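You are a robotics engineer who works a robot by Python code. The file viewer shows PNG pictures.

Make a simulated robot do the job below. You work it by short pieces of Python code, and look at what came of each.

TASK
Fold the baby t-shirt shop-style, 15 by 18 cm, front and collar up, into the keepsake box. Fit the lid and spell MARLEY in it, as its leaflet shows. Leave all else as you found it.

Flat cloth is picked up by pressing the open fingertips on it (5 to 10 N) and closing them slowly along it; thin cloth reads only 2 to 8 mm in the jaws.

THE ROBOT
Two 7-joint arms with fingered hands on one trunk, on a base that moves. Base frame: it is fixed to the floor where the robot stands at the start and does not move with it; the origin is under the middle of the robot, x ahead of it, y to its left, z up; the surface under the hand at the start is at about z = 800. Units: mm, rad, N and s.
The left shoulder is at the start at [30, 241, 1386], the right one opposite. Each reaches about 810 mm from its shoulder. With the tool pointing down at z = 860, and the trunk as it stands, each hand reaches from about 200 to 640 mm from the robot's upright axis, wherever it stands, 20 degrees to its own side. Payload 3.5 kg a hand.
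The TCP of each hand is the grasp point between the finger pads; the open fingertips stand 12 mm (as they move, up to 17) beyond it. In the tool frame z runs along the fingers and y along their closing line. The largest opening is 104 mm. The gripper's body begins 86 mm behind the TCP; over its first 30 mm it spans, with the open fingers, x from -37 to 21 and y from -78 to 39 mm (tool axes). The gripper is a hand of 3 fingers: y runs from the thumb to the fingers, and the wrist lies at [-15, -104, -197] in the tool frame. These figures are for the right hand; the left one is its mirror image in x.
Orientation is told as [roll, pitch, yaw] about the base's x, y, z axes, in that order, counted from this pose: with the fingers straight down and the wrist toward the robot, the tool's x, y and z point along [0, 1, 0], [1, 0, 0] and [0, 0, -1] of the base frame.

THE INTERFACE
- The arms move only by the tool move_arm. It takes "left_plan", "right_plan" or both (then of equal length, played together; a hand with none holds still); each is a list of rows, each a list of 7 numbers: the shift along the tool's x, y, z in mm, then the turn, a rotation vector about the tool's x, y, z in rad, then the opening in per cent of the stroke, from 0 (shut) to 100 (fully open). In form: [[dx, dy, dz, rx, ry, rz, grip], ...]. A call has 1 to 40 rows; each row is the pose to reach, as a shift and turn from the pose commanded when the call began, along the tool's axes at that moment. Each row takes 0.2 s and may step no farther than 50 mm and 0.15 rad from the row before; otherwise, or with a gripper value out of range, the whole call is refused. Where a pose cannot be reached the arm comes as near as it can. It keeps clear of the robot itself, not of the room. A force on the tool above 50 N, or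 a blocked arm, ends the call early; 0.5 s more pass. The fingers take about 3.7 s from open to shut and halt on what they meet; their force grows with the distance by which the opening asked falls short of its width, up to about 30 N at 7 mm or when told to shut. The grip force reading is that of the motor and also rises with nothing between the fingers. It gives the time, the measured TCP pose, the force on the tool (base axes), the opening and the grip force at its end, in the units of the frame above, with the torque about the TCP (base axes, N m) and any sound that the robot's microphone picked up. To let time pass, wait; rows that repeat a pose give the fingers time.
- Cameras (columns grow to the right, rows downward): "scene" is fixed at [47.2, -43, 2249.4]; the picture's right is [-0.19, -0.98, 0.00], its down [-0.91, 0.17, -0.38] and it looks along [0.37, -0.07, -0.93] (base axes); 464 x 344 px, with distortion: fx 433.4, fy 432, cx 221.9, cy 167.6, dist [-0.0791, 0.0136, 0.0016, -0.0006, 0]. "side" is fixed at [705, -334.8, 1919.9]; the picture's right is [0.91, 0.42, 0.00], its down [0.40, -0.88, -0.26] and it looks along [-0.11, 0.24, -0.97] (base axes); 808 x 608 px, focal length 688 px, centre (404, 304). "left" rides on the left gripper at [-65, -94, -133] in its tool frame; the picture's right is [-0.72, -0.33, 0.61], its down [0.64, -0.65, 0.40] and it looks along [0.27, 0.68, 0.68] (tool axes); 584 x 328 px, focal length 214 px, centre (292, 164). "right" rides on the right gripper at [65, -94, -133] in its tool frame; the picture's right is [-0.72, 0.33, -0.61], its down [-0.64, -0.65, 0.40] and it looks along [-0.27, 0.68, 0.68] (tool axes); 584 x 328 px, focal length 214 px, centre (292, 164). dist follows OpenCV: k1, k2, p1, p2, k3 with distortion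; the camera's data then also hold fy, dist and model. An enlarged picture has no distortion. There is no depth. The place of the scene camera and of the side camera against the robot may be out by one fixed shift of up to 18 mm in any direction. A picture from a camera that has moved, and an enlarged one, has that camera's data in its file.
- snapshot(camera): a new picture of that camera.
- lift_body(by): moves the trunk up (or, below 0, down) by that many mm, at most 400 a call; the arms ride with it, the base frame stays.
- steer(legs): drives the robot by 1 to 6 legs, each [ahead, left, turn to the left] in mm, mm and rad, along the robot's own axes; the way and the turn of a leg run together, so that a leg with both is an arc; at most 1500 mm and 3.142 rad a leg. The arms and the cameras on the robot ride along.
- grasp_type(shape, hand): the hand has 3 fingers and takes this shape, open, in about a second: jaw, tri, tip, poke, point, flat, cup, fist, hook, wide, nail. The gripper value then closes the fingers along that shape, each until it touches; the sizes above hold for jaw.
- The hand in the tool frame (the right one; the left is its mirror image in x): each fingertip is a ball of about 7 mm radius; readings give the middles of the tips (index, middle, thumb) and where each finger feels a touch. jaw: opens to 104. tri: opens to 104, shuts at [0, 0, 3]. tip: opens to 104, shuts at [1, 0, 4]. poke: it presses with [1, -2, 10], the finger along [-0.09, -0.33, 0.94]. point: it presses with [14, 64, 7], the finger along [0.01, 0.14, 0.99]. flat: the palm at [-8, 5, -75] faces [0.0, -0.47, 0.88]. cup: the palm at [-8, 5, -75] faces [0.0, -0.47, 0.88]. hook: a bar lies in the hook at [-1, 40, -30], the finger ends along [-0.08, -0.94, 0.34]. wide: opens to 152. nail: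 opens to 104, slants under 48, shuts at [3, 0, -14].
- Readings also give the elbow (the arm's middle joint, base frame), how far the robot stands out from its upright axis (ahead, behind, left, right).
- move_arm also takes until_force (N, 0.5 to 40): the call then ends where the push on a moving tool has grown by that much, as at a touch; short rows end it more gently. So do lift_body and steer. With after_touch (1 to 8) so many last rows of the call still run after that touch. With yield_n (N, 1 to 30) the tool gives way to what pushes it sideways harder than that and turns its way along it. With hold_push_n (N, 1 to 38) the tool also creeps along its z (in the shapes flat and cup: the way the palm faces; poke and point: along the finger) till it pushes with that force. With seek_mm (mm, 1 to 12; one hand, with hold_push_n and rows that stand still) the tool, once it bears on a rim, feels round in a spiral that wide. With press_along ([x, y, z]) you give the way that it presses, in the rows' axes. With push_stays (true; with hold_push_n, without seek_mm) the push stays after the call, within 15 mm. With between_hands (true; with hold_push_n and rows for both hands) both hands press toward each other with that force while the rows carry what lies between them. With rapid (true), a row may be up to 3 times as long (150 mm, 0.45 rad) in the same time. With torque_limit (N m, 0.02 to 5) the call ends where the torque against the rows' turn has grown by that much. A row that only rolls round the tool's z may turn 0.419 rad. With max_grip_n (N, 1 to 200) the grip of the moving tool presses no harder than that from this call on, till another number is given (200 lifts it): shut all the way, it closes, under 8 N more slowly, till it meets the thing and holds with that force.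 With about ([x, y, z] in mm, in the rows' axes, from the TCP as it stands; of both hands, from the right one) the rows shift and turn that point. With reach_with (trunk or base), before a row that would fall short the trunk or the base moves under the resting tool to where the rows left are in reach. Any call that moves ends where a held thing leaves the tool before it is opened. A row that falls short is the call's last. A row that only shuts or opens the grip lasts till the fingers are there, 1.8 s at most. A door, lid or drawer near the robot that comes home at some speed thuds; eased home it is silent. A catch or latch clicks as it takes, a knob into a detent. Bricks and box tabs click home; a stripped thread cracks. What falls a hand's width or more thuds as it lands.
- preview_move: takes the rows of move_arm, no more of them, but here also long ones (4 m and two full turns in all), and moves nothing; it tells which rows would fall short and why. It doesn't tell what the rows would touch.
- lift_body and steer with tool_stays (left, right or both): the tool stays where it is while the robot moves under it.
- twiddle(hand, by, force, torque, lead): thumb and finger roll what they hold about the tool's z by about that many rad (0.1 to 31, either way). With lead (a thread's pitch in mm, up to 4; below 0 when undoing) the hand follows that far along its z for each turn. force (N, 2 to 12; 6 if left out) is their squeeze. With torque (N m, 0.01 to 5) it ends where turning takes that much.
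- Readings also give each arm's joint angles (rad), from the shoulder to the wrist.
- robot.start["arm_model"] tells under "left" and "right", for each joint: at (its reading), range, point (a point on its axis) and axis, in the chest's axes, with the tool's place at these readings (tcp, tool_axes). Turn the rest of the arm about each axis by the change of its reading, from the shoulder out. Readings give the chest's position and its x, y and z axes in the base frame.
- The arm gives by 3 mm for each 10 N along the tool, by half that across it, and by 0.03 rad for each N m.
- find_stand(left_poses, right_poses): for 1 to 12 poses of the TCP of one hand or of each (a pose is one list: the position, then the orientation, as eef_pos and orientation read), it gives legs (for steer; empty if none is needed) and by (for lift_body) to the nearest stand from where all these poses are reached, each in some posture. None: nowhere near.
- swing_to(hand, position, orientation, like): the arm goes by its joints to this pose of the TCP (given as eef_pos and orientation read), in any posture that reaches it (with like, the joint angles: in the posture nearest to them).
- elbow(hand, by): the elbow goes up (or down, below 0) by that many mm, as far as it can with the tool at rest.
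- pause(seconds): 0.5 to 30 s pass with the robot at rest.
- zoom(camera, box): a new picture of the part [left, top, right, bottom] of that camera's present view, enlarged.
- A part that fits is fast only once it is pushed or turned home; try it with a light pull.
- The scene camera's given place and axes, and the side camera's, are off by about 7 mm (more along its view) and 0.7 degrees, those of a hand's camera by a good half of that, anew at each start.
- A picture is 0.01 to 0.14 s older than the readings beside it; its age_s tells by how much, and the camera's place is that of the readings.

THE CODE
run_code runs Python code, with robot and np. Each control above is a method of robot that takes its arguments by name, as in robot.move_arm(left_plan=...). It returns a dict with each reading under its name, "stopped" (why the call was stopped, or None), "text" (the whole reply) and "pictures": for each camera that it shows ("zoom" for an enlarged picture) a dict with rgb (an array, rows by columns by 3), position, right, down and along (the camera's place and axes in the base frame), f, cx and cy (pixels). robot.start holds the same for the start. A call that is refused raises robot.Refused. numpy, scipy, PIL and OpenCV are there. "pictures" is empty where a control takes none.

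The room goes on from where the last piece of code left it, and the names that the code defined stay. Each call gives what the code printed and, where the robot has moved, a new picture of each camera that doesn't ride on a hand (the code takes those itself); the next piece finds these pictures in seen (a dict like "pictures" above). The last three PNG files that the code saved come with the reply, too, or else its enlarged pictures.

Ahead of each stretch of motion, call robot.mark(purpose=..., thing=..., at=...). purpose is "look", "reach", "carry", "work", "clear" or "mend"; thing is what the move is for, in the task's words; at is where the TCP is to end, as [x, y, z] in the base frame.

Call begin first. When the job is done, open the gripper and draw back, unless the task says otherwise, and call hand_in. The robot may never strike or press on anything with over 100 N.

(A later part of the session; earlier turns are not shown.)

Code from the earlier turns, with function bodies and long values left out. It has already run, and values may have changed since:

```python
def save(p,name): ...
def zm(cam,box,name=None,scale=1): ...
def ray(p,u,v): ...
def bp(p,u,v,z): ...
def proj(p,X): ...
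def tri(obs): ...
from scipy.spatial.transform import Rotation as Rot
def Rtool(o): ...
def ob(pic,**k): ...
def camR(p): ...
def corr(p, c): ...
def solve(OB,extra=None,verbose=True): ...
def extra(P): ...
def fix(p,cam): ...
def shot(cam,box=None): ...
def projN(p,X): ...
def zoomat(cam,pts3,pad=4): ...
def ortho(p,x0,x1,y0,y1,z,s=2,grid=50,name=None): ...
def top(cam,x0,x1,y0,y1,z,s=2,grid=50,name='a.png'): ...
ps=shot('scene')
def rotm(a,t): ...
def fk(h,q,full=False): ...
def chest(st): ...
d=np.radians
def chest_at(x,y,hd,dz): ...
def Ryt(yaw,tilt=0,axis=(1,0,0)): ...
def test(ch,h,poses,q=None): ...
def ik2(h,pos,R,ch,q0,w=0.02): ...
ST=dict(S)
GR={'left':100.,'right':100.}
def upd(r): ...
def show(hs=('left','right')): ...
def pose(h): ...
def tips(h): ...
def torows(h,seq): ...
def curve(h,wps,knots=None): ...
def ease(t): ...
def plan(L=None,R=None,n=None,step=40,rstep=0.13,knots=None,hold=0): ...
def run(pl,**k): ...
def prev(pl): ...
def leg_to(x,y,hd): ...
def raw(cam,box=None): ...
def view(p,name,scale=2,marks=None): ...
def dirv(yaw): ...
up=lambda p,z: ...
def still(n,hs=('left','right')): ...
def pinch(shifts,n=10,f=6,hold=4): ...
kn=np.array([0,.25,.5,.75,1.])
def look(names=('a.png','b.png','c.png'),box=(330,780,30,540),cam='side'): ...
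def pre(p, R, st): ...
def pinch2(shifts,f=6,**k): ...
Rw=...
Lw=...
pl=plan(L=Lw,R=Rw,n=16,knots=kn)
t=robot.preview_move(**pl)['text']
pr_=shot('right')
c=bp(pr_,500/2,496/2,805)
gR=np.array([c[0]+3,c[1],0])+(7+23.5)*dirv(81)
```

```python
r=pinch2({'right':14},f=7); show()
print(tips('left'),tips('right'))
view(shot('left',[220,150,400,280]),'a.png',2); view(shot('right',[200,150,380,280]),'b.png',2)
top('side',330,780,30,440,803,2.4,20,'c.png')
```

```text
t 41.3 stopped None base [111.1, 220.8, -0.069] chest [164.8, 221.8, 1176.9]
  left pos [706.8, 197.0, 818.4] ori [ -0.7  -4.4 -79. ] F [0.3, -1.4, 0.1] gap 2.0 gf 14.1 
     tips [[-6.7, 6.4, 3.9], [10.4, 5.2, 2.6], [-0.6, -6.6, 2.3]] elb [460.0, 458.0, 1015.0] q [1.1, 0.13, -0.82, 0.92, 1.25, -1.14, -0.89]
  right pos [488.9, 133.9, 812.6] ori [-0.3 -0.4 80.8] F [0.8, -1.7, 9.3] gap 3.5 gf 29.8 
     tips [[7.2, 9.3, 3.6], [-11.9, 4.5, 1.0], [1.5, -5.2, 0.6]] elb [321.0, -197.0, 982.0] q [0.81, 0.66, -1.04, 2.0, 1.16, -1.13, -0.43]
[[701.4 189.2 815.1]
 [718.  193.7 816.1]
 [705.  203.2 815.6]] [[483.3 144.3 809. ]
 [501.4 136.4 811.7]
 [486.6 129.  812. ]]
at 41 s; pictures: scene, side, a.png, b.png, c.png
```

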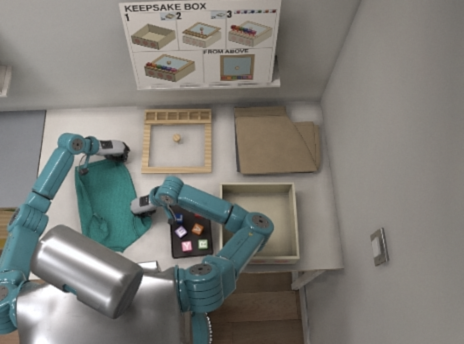

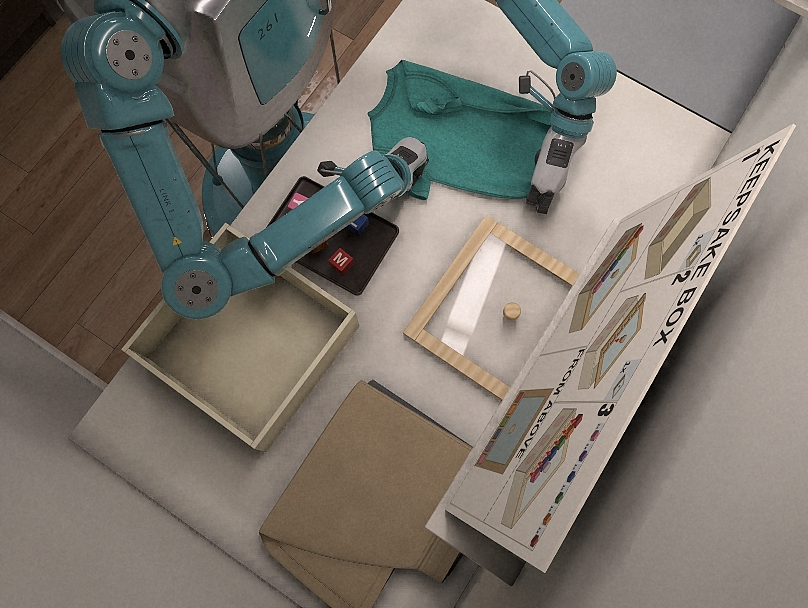

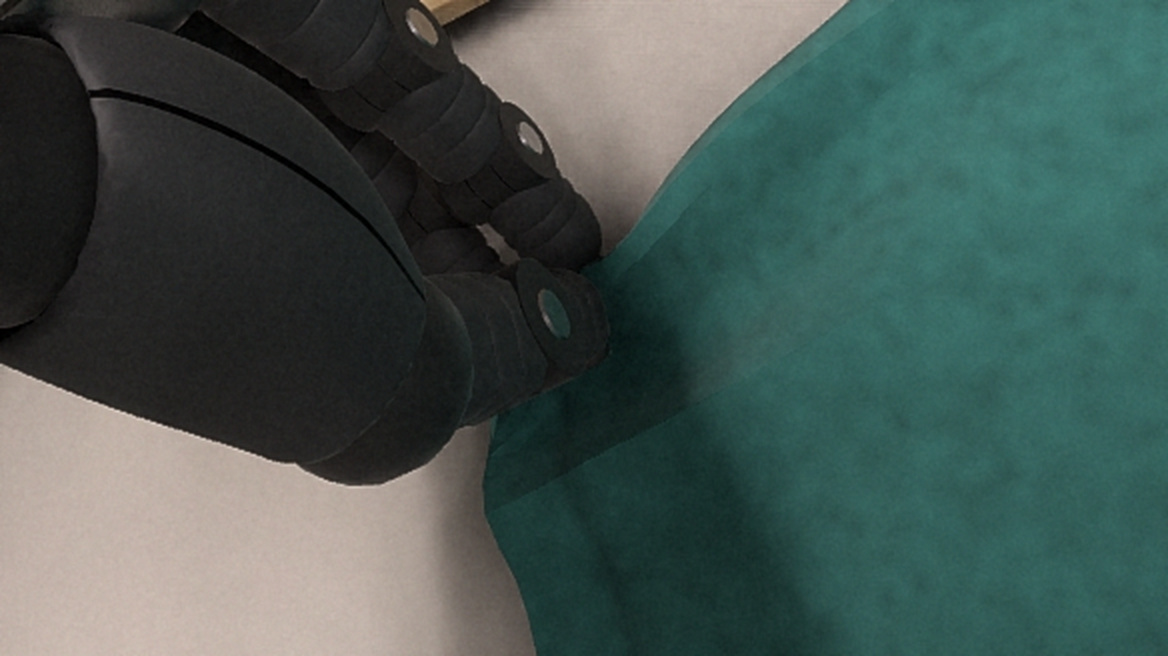

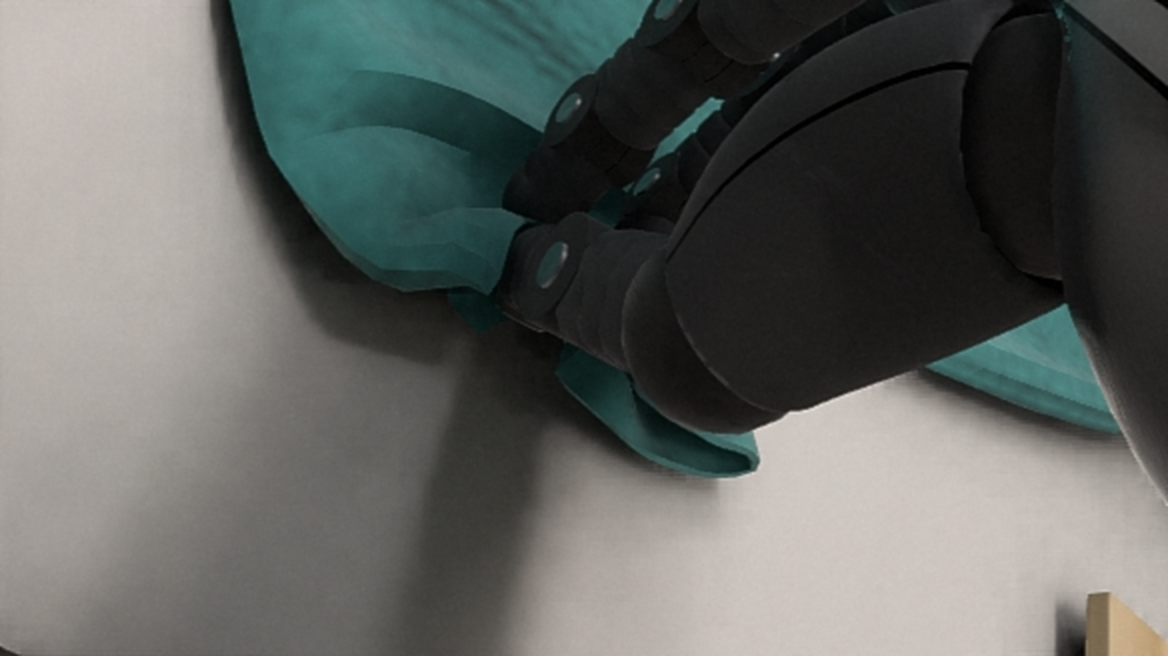

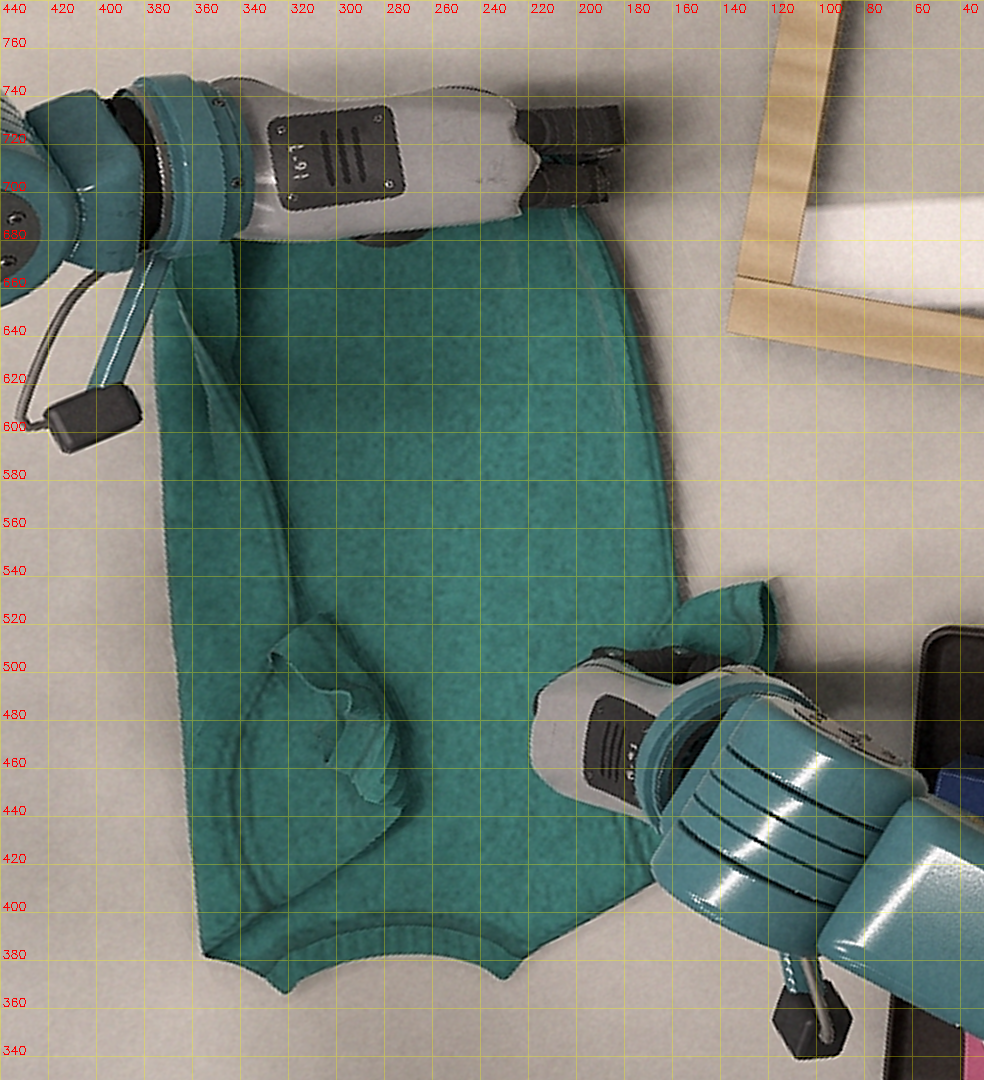

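```python
Rw=[([487,152,856],Ryt(79,-4),0),([483,206,878],Ryt(76,-10),0),([479,258,862],Ryt(73,-19),0),([477,285,831],Ryt(70,-26),0)]
Lw=[([707,203,832],Ryt(-79,-10),0),([706,223,842],Ryt(-80,-19),0),([705,246,837],Ryt(-80,-28),0),([704,257,826],Ryt(-80,-36),0)]
pl=plan(L=Lw,R=Rw,n=16,knots=kn); t=robot.preview_move(**pl)['text']; print(t)
if t.startswith('every row'):
    robot.mark(purpose='work',thing='baby t-shirt',at=[477,285,831])
    run(pl,max_grip_n=200); show(); look(cam='scene')
```

```text
every row is in reach
left fingertips at the last pose, as now bent (base frame): [[699.0, 249.0, 827.0], [716.0, 253.0, 825.0], [702.0, 261.0, 820.0]]
right fingertips at the last pose, as now bent (base frame): [[471.0, 292.0, 817.0], [487.0, 284.0, 825.0], [472.0, 281.0, 826.0]]
t 45.0 stopped None base [111.1, 220.8, -0.069] chest [164.9, 221.7, 1177.4]
  left pos [703.6, 256.8, 826.2] ori [ -7.5 -35.4 -77.6] F [1.9, -1.8, 0.0] gap 0.0 gf 30.4 
     tips [[-6.7, 6.4, 3.9], [7.8, 5.0, 2.6], [-0.9, -6.5, 2.0]] elb [430.0, 500.0, 978.0] q [0.92, 0.23, -0.43, 0.78, 1.74, -1.25, -1.47]
  right pos [475.1, 284.4, 825.8] ori [-9.2 24.7 68.4] F [0.0, -1.3, -0.8] gap 0.0 gf 30.1 
     tips [[7.0, 8.8, 5.3], [-10.9, 3.3, 2.4], [1.5, -5.2, 0.6]] elb [421.0, 4.0, 1011.0] q [1.13, -0.04, -1.43, 1.66, 0.79, -1.6, 0.24]
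at 45 s; pictures: scene, side, a.png, b.png, c.png
```

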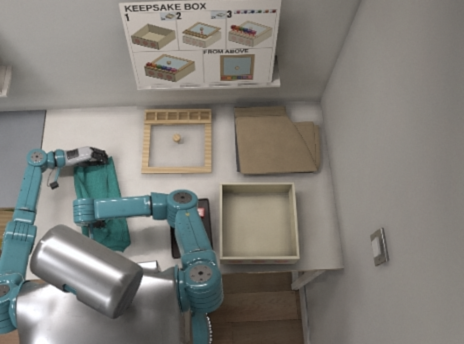

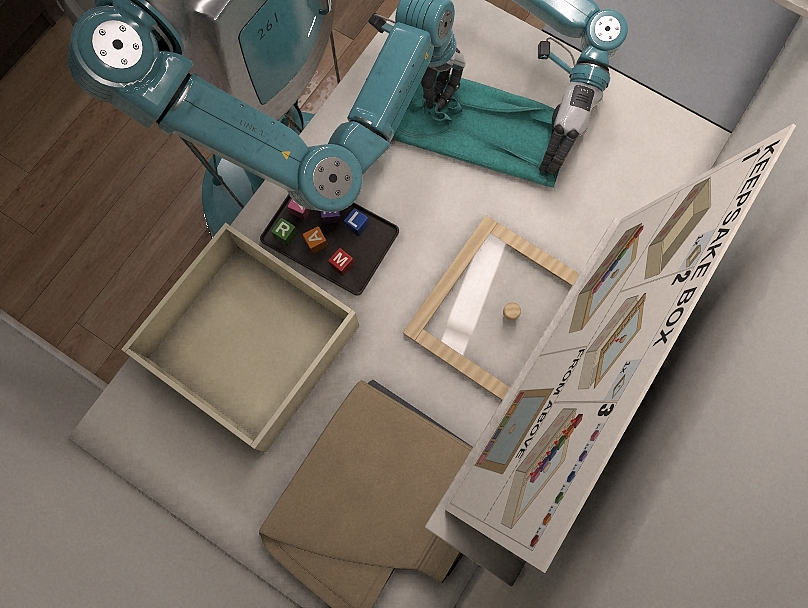

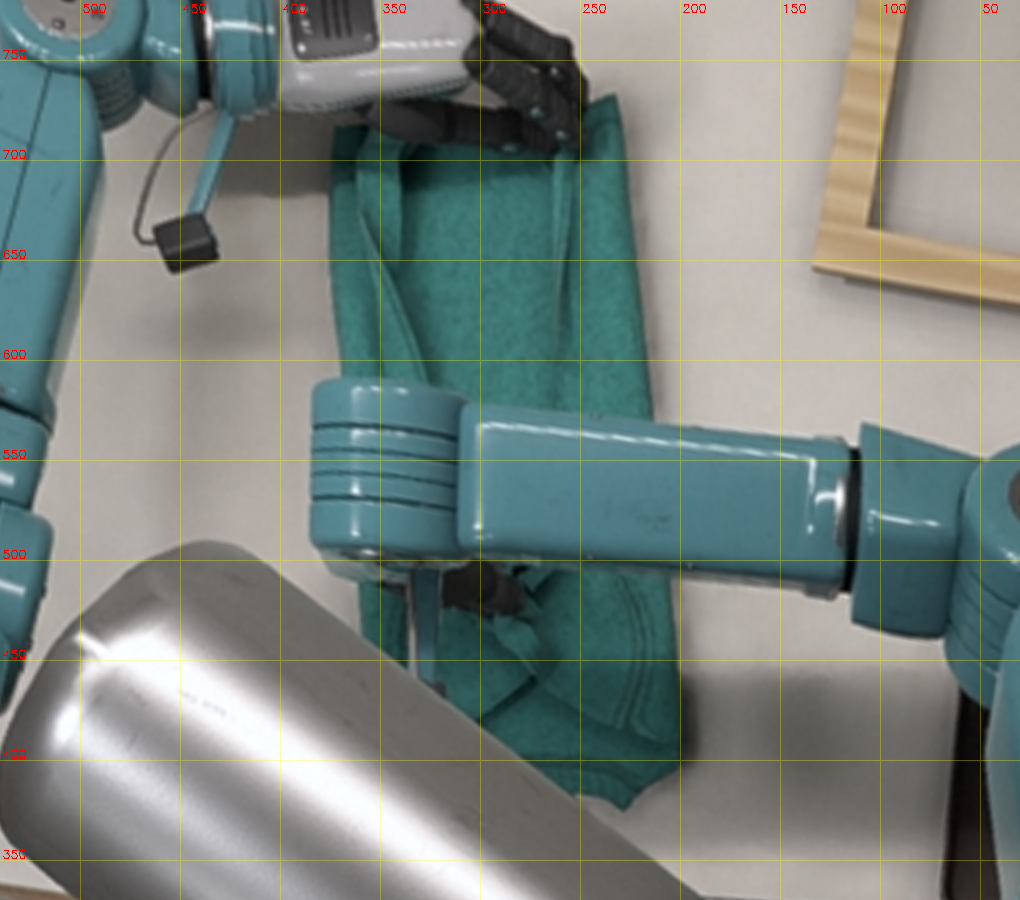

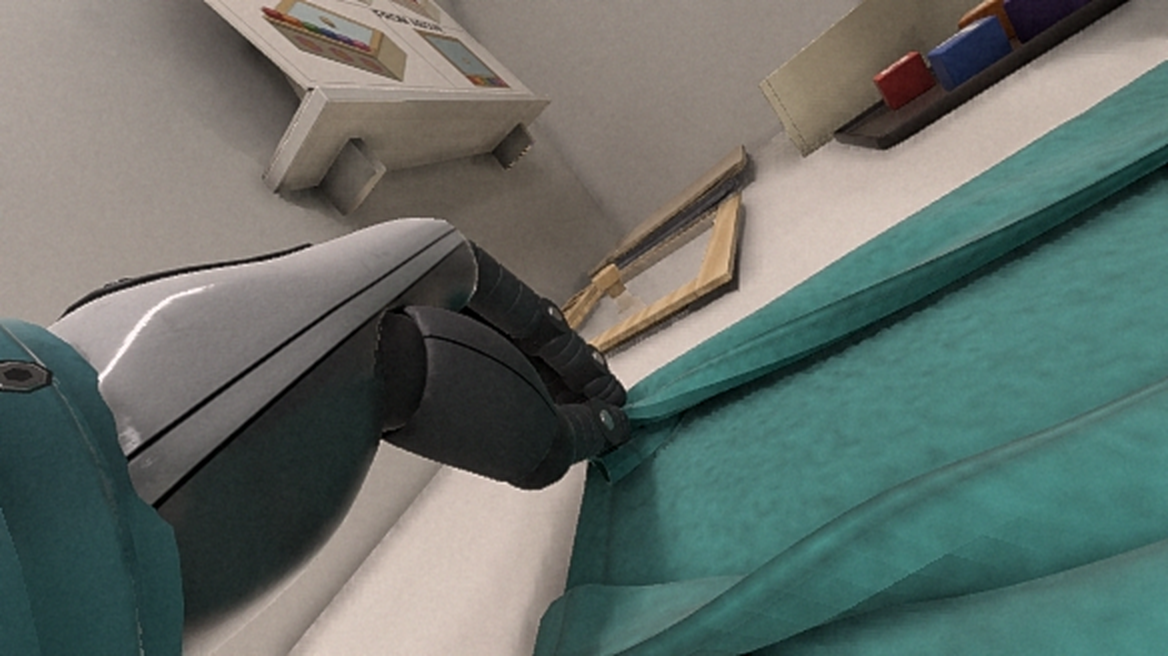

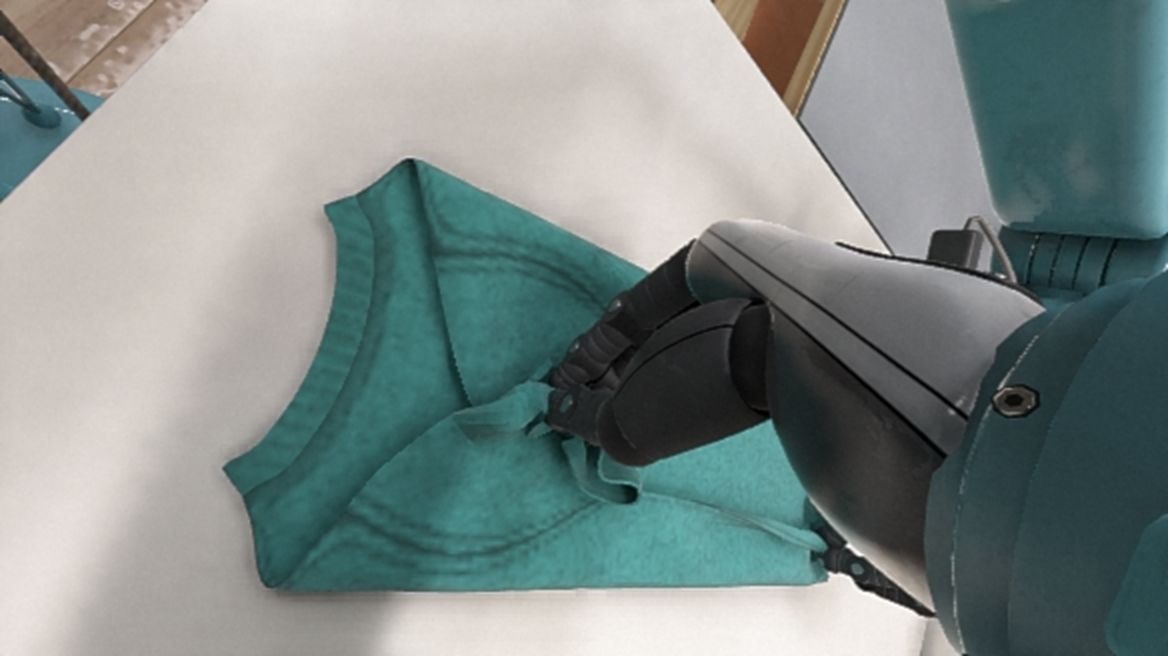

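```python
pr_=shot('right')
for uv in [(412,159),(530,214),(640,266),(270,587),(420,590),(600,588),(800,583),(326,205),(223,467)]: print(uv,bp(pr_,uv[0]/2,uv[1]/2,805))
top('side',330,780,150,440,805,2.6,20,'a.png')
```

```text
(412, 159) [384.1 351.1 805. ]
(530, 214) [435.  356.7 805. ]
(640, 266) [499.1 363.4 805. ]
(270, 587) [400.8 195.7 805. ]
(420, 590) [450.3 199.  805. ]
(600, 588) [537.  207.3 805. ]
(800, 583) [707.5 225.4 805. ]
(326, 205) [366.4 320.2 805. ]
(223, 467) [373.9 229.5 805. ]
at 45 s; pictures: a.png
```

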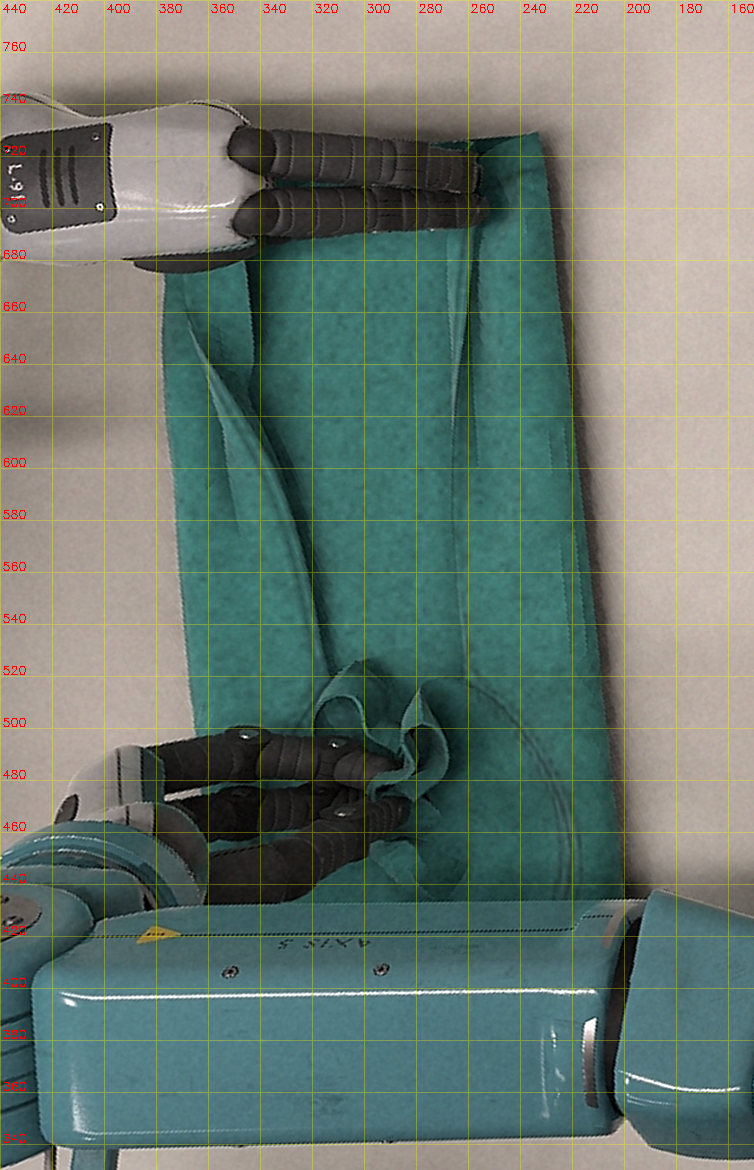

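```python
run(plan(R=[([475,294,830],Ryt(70,-24),0)],n=3))
robot.mark(purpose='clear',thing='baby t-shirt',at=[472,335,845])
Rw=[([475,299,830],Ryt(70,-16),20),([472,335,840],Ryt(68,-6),26)]
Lw=[([704,261,827],Ryt(-80,-30),18),([701,296,830],Ryt(-78,-12),24)]
run(plan(L=Lw,R=Rw,n=11,knots=np.array([0,.5,1]))); show()
look(cam='side')
```

```text
t 48.7 stopped None base [111.1, 220.8, -0.069] chest [165.0, 221.8, 1176.9]
  left pos [701.0, 296.5, 830.1] ori [ -2.4 -11.8 -77.8] F [0.2, -1.8, -0.1] gap 24.5 gf 0.1 
     tips [[-7.0, 18.9, 4.0], [10.8, 19.3, 5.3], [0.1, -19.7, 3.4]] elb [432.0, 538.0, 992.0] q [0.96, 0.37, -0.63, 1.12, 1.42, -1.22, -1.02]
  right pos [471.9, 335.0, 840.0] ori [-2.   5.9 68. ] F [-0.4, -0.9, -0.6] gap 26.0 gf 0.1 
     tips [[6.3, 20.1, 4.1], [-10.9, 20.6, 4.7], [-0.3, -21.4, 3.4]] elb [421.0, -22.0, 1008.0] q [1.13, 0.04, -1.44, 1.77, 0.78, -1.27, 0.37]
at 49 s; pictures: scene, side, a.png, b.png, c.png
```

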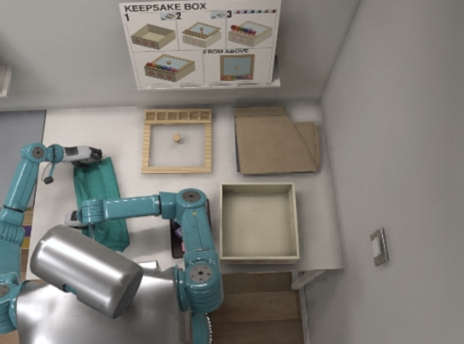

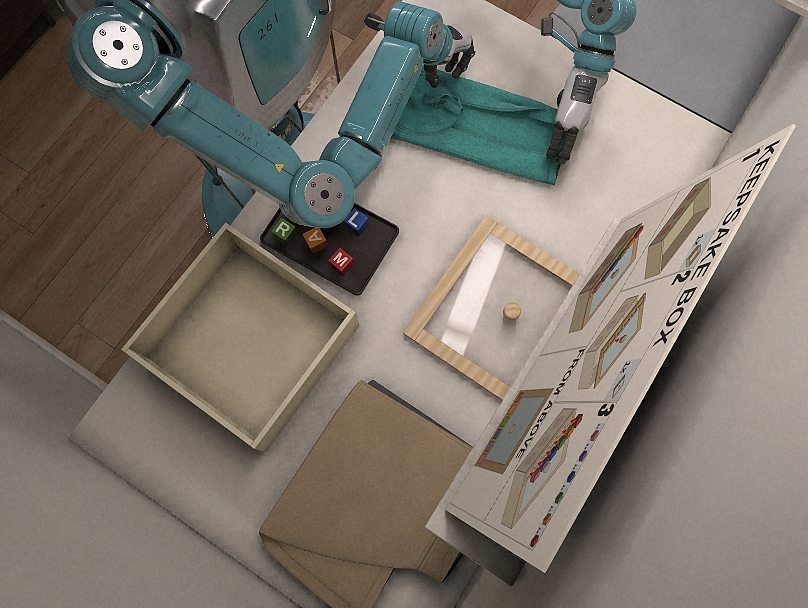

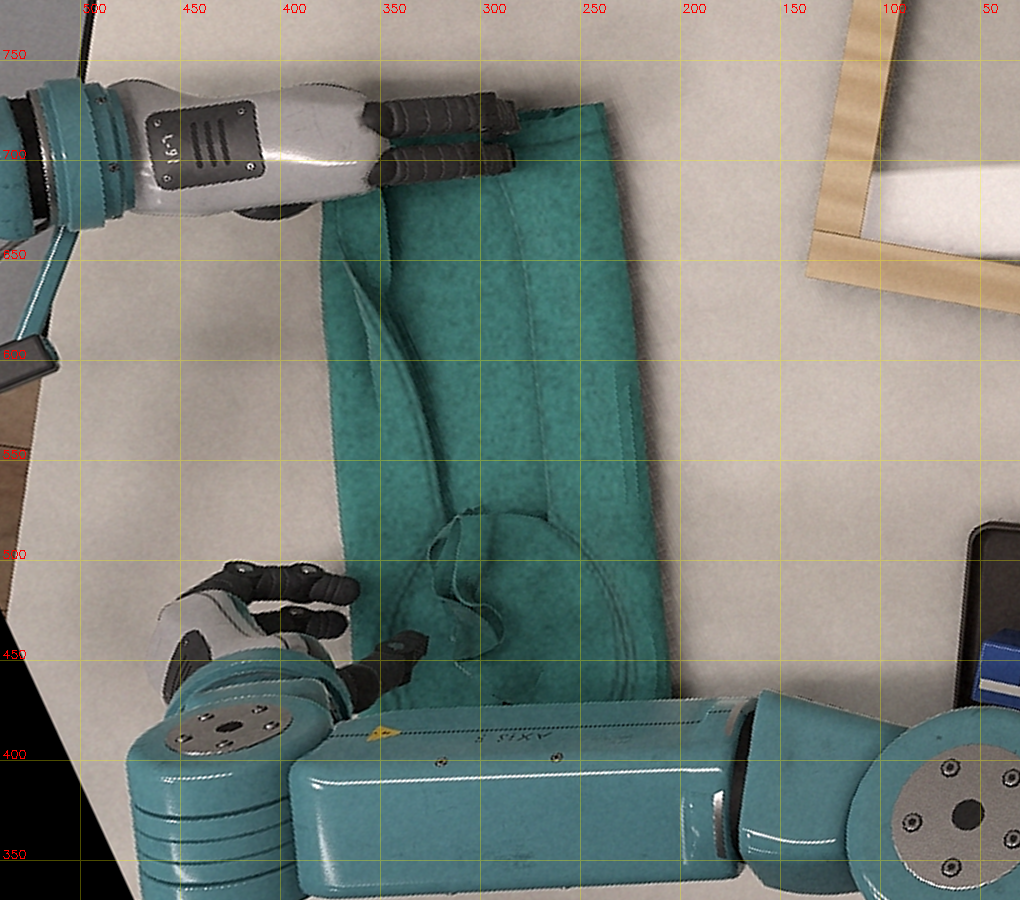

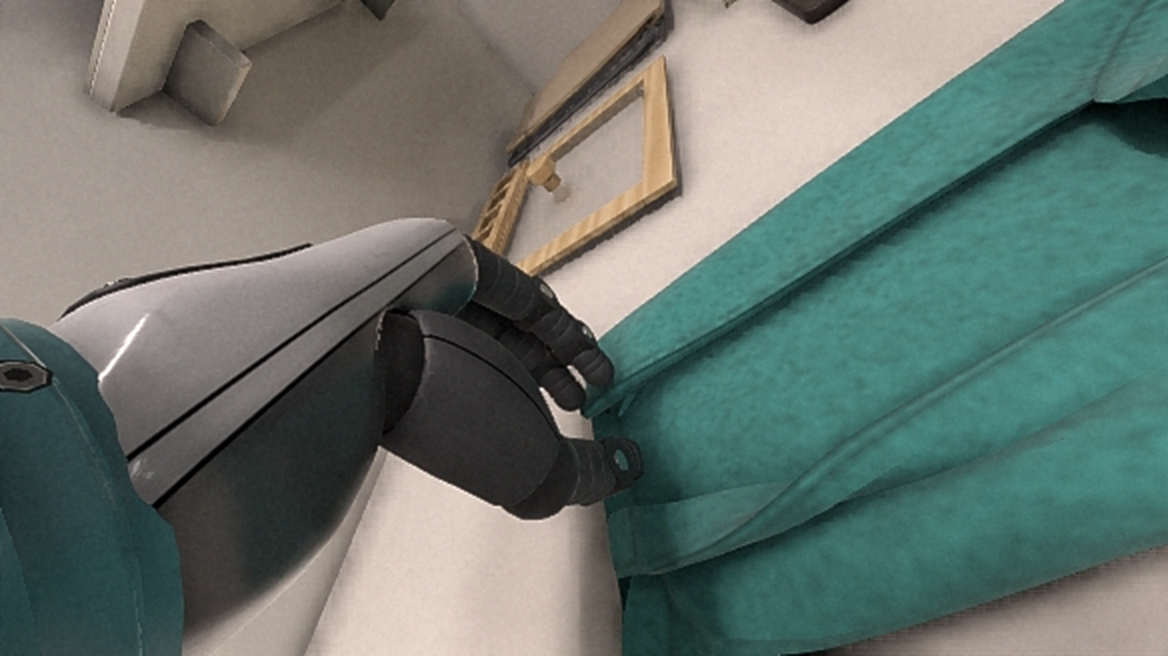

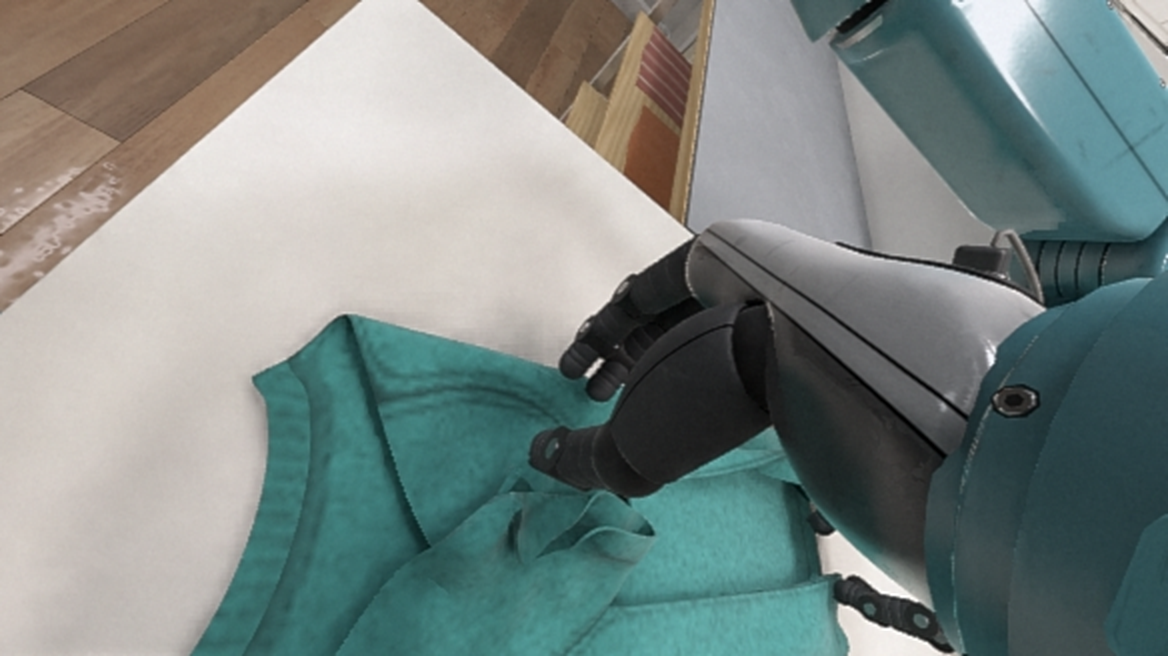

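```python
a0=5.2
def uv(u,v,z,o=(370,275),a=a0): return np.array([o[0],o[1],z])+u*dirv(a)+v*dirv(a+90)
def Rst(yaw,pitch=0,a=a0): # yaw relative to strip, pitch forward (+ = wrist goes forward)
    return Rot.from_rotvec(dirv(a+90)*d(pitch)).as_matrix()@Rtool([0,0,d(a+yaw)])
def ch_shift(x,y,hd,dz=0):
    bx,by,bh=ST['robot x, y, heading']; cp,cR=chest(ST); Rz=Rot.from_euler('z',hd-bh).as_matrix()
    c=Rz@(cp-[bx,by,0])+[x,y,dz]-0.21*dz*dirv(np.degrees(hd))
    return c,Rot.from_rotvec(-dirv(np.degrees(hd)+90)*dz*0.00058).as_matrix()@Rz@cR
for st in [(111,221,-0.069,0),(111,221,-0.069,50),(105,262,d(5),0)]:
    print(st);ch=ch_shift(*st)
    for h,s in(('left',1),('right',-1)):
        test(ch,h,[(uv(30,s*58,814),Rst(-s*27)),(uv(185,s*55,920),Rst(-s*27,8)),(uv(335,s*55,835),Rst(-s*27,20)),(uv(195,s*55,816),Rst(-s*27))],np.array(ST[h+'_joint angles']))
print(bp(ps,320,100,801),bp(ps,343,268,801))
view(shot('scene',[270,200,420,344]),'a.png',2.5)
```

```text
(111, 221, -0.069, 0)
left [394.6 335.5 814. ] err 35 0.06 margin 0.03 q [-0.07, 0.44, -0.69, 2.48, -0.13, -1.51, 0.5] elb [169. 576. 896.] wr [329. 366. 990.]
left [549.3 346.5 920. ] err 0 0.00 margin 0.23 q [0.92, 0.77, -0.83, 2.29, 0.84, -1.61, 0.85] elb [ 390.  643. 1022.] wr [ 486.  402. 1127.]
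left [698.6 360.1 835. ] err 0 0.00 margin 0.63 q [1.07, 0.48, -0.85, 1.31, 0.97, -1.37, 0.3] elb [ 442.  565. 1021.] wr [ 680.  420. 1050.]
left [559.2 347.4 816. ] err 0 0.00 margin 0.32 q [0.59, 0.75, -0.86, 2.19, 0.4, -1.33, 0.76] elb [332. 641. 968.] wr [ 468.  400. 1013.]
right [405.1 220.  814. ] err 0 0.00 margin 0.19 q [0.74, 0.38, -1.45, 2.33, 0.12, -1.58, 0.97] elb [ 325. -118.  935.] wr [ 325.  152. 1011.]
right [559.2 237.  920. ] err 0 0.00 margin 0.40 q [1.12, 0.19, -1.07, 1.86, 0.74, -1.61, 0.7] elb [ 420.  -69. 1014.] wr [ 507.  171. 1127.]
right [708.6 250.6 835. ] err 2 0.01 margin 0.08 q [1.48, -0.32, -1.52, 0.24, 1.58, -1.05, -0.08] elb [ 445.   83. 1109.] wr [ 698.  188. 1050.]
right [569.2 237.9 816. ] err 0 0.00 margin 0.71 q [1.31, 0.3, -1.65, 1.8, 0.58, -1.1, 1.06] elb [ 433. -102. 1053.] wr [ 489.  169. 1013.]
(111, 221, -0.069, 50)
left [394.6 335.5 814. ] err 0 0.00 margin 0.06 q [-0.12, 0.64, -0.76, 2.45, -0.15, -1.3, 0.69] elb [162. 627. 973.] wr [ 303.  388. 1011.]
left [549.3 346.5 920. ] err 0 0.00 margin 0.32 q [0.62, 0.63, -0.65, 2.2, 0.64, -1.61, 0.64] elb [ 344.  614. 1012.] wr [ 486.  402. 1127.]
left [698.6 360.1 835. ] err 0 0.00 margin 0.70 q [0.96, 0.38, -0.74, 1.14, 0.86, -1.3, 0.16] elb [ 426.  537. 1047.] wr [ 680.  420. 1050.]
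left [559.2 347.4 816. ] err 0 0.00 margin 0.47 q [0.4, 0.63, -0.75, 2.04, 0.3, -1.21, 0.6] elb [292. 616. 985.] wr [ 468.  400. 1013.]
right [405.1 220.  814. ] err 0 0.00 margin 0.34 q [0.66, 0.42, -1.48, 2.18, 0.06, -1.4, 0.96] elb [ 299. -125.  979.] wr [ 325.  152. 1011.]
right [559.2 237.  920. ] err 0 0.00 margin 0.54 q [1.03, 0.21, -1.13, 1.78, 0.68, -1.47, 0.66] elb [ 397.  -74. 1048.] wr [ 507.  171. 1127.]
right [708.6 250.6 835. ] err 12 0.06 margin 0.08 q [1.36, -0.32, -1.5, 0.2, 1.52, -0.92, -0.12] elb [ 427.   84. 1134.] wr [ 676.  181. 1052.]
right [569.2 237.9 816. ] err 0 0.00 margin 0.68 q [1.03, 0.28, -1.48, 1.65, 0.46, -1.06, 0.86] elb [ 389.  -90. 1044.] wr [ 489.  169. 1013.]
(105, 262, np.float64(0.08726646259971647), 0)
left [394.6 335.5 814. ] err 0 0.00 margin 0.06 q [0.19, 0.38, -0.97, 2.45, -0.11, -1.61, 0.57] elb [176. 603. 885.] wr [ 303.  388. 1011.]
left [549.3 346.5 920. ] err 0 0.00 margin 0.40 q [1.1, 0.45, -1.04, 2.05, 0.79, -1.61, 0.83] elb [ 386.  641. 1022.] wr [ 486.  402. 1127.]
left [698.6 360.1 835. ] err 0 0.00 margin 0.52 q [1.24, 0.12, -0.98, 0.93, 0.96, -1.29, 0.21] elb [ 430.  547. 1046.] wr [ 680.  420. 1050.]
left [559.2 347.4 816. ] err 0 0.00 margin 0.53 q [0.77, 0.44, -1.04, 1.98, 0.37, -1.37, 0.69] elb [325. 633. 952.] wr [ 468.  400. 1013.]
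right [405.1 220.  814. ] err 5 0.01 margin 0.03 q [0.54, 0.64, -1.27, 2.48, 0.06, -1.55, 0.94] elb [ 317. -116.  939.] wr [ 328.  155. 1009.]
right [559.2 237.  920. ] err 0 0.00 margin 0.40 q [1.05, 0.51, -0.97, 2.09, 0.81, -1.61, 0.76] elb [ 433.  -75. 1017.] wr [ 507.  171. 1127.]
right [708.6 250.6 835. ] err 0 0.00 margin 0.58 q [1.24, 0.18, -1.01, 0.96, 1.02, -1.29, 0.18] elb [ 473.   25. 1048.] wr [ 701.  189. 1050.]
right [569.2 237.9 816. ] err 0 0.00 margin 0.50 q [0.79, 0.53, -1.04, 2.01, 0.43, -1.31, 0.69] elb [381. -84. 963.] wr [ 489.  169. 1013.]
[ 823.  -578.7  801. ] [ 187.4 -481.9  801. ]
at 49 s; pictures: a.png
```

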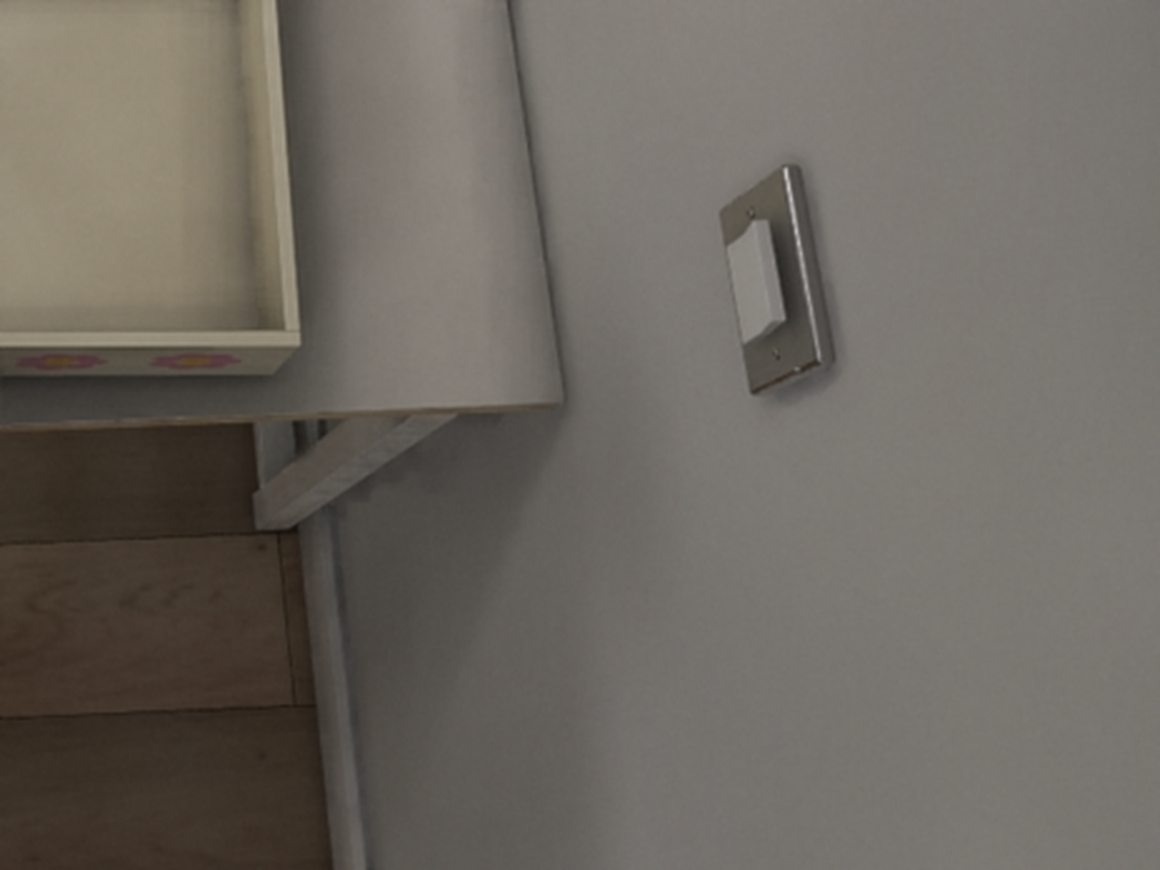

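```python
robot.mark(purpose='reach',thing='baby t-shirt',at=[395,335,845])
upd(robot.lift_body(by=60)); show()
Lw=[([560,365,895],Rst(-50),26),(uv(30,60,848),Rst(-29,-3),27)]
Rw=[([440,255,890],Rst(45),27),(uv(33,-62,848),Rst(29,-3),27)]
pl=plan(L=Lw,R=Rw,knots=np.array([0,.5,1])); t=robot.preview_move(**pl)['text']; print(t)
top('side',330,780,150,440,805,2.2,20,'a.png')
```

```text
t 50.0 stopped None base [111.1, 220.8, -0.069] chest [148.5, 223.1, 1237.0]
  left pos [701.6, 296.0, 888.8] ori [ -2.2 -12.  -77.9] F [0.0, -1.9, -0.3] gap 24.5 gf 0.0 
     tips [[-7.0, 18.9, 4.0], [10.8, 19.3, 5.3], [0.1, -19.7, 3.4]] elb [422.0, 508.0, 1051.0] q [0.92, 0.25, -0.45, 0.99, 1.27, -1.31, -1.12]
  right pos [472.5, 335.3, 899.6] ori [-2.4  5.7 68. ] F [0.3, -0.5, -0.3] gap 26.0 gf 0.0 
     tips [[6.3, 20.1, 4.1], [-10.9, 20.6, 4.7], [-0.3, -21.4, 3.4]] elb [379.0, -8.0, 1037.0] q [0.93, 0.0, -1.26, 1.72, 0.69, -1.37, 0.19]
left hand would fall short: row 12, 13 (row 12: joint 4 at its end (1 is at the shoulder); short by 11.0 mm and 0.017 rad; the last pose is in reach with the trunk moved by 50.0 mm; with reach_with the robot looks for a place from which the rows are in reach)
right hand would fall short: row 9, 10, 11, 12, 13 (row 9: the arm would meet the robot's body; short by 3.0 mm and 0.017 rad; the last pose is in reach with the trunk moved by 50.0 mm; with reach_with the robot looks for a place from which the rows are in reach)
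left fingertips at the last pose, as now bent (base frame): [[409.0, 324.0, 847.0], [416.0, 340.0, 847.0], [376.0, 345.0, 847.0]]
right fingertips at the last pose, as now bent (base frame): [[421.0, 233.0, 845.0], [430.0, 219.0, 846.0], [390.0, 205.0, 844.0]]
at 50 s; pictures: scene, side, a.png
```

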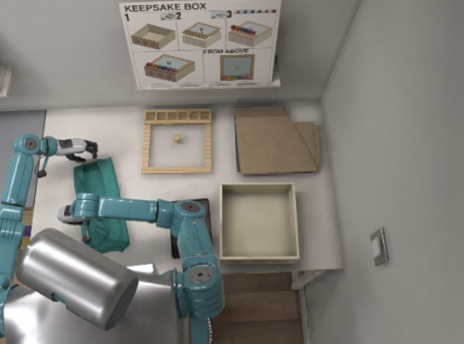

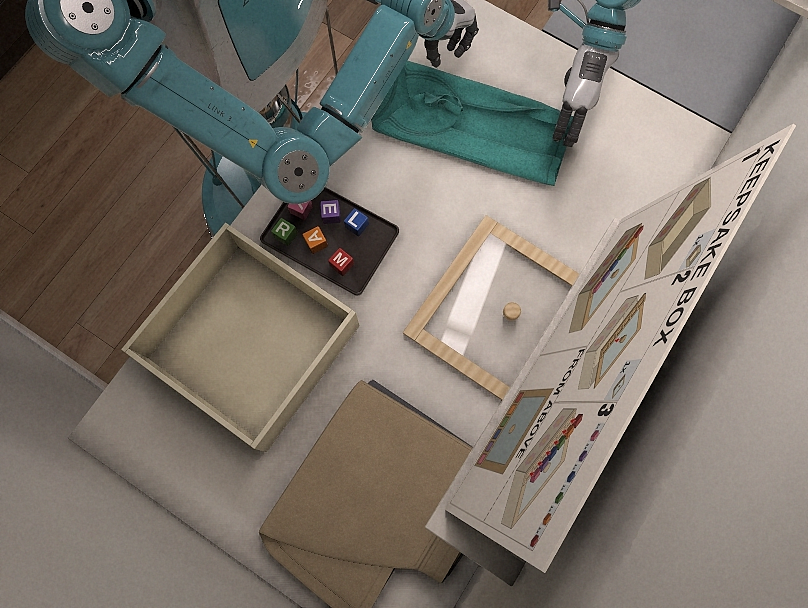

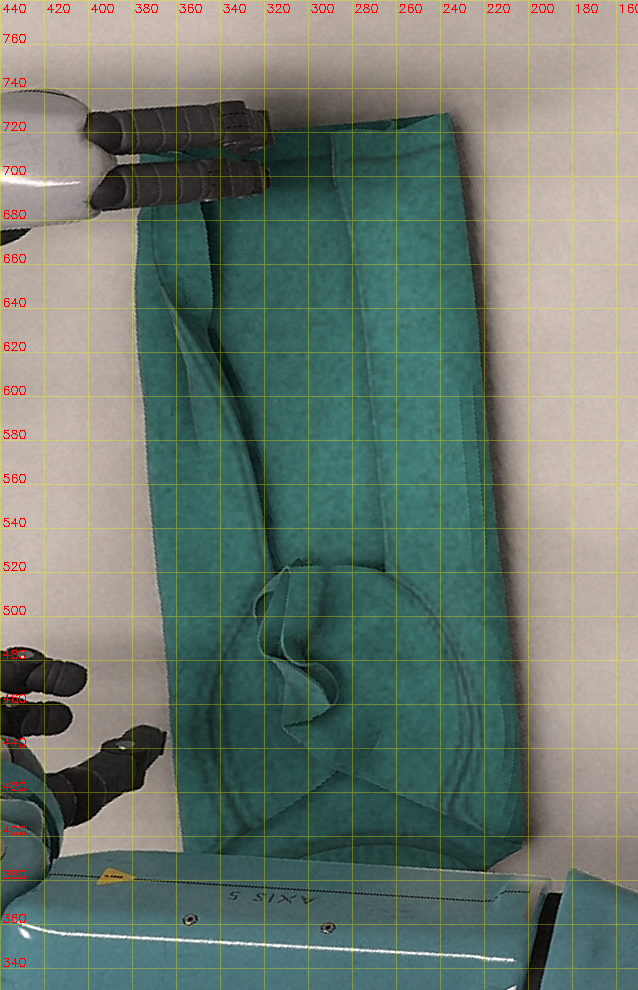

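```python
upd(robot.steer(legs=[leg_to(62,247,d(5))])); show()
Lw=[([520,400,895],Rst(-50),26),(uv(30,60,845),Rst(-29,-3),27)]
Rw=[([405,285,890],Rst(48),27),(uv(33,-62,845),Rst(29,-3),27)]
pl=plan(L=Lw,R=Rw,knots=np.array([0,.5,1])); t=robot.preview_move(**pl)['text']; print(t)
if t.startswith('every row'):
    run(pl); show(); look(cam='side')
```

```text
t 51.5 stopped None base [59.7, 248.9, 0.081] chest [99.9, 255.2, 1237.0]
  left pos [634.9, 414.3, 889.4] ori [ -2.4 -11.8 -68.8] F [0.3, -1.0, -0.6] gap 24.5 gf 0.1 
     tips [[-7.0, 18.9, 4.0], [10.8, 19.3, 5.3], [0.1, -19.7, 3.4]] elb [326.0, 579.0, 1052.0] q [0.92, 0.25, -0.45, 0.98, 1.27, -1.32, -1.11]
  right pos [401.9, 417.0, 900.0] ori [-2.2  5.7 77. ] F [-0.3, 0.2, 0.3] gap 26.0 gf 0.0 
     tips [[6.3, 20.1, 4.1], [-10.9, 20.6, 4.7], [-0.3, -21.4, 3.4]] elb [364.0, 64.0, 1037.0] q [0.93, 0.0, -1.26, 1.72, 0.69, -1.36, 0.19]
every row is in reach
left fingertips at the last pose, as now bent (base frame): [[409.0, 325.0, 842.0], [416.0, 340.0, 842.0], [376.0, 346.0, 841.0]]
right fingertips at the last pose, as now bent (base frame): [[422.0, 233.0, 842.0], [431.0, 219.0, 842.0], [391.0, 205.0, 841.0]]
t 54.0 stopped None base [59.5, 249.0, 0.083] chest [99.3, 255.5, 1237.2]
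  left pos [393.5, 337.4, 845.1] ori [  1.5  -2.8 -23.9] F [0.2, -0.9, -0.2] gap 28.5 gf 0.0 
     tips [[-5.6, 20.6, 4.1], [10.5, 20.3, 4.3], [0.1, -21.9, 3.2]] elb [104.0, 575.0, 943.0] q [0.07, 0.32, -0.74, 2.28, -0.02, -1.37, 0.34]
  right pos [408.4, 216.2, 845.5] ori [-1.6 -2.6 34.2] F [0.1, -0.1, 0.1] gap 27.0 gf 0.1 
     tips [[6.0, 20.8, 3.7], [-10.7, 21.1, 4.2], [-0.3, -21.4, 3.4]] elb [256.0, -124.0, 994.0] q [0.46, 0.61, -1.13, 2.28, 0.09, -1.34, 0.78]
at 54 s; pictures: scene, side, a.png, b.png, c.png
```

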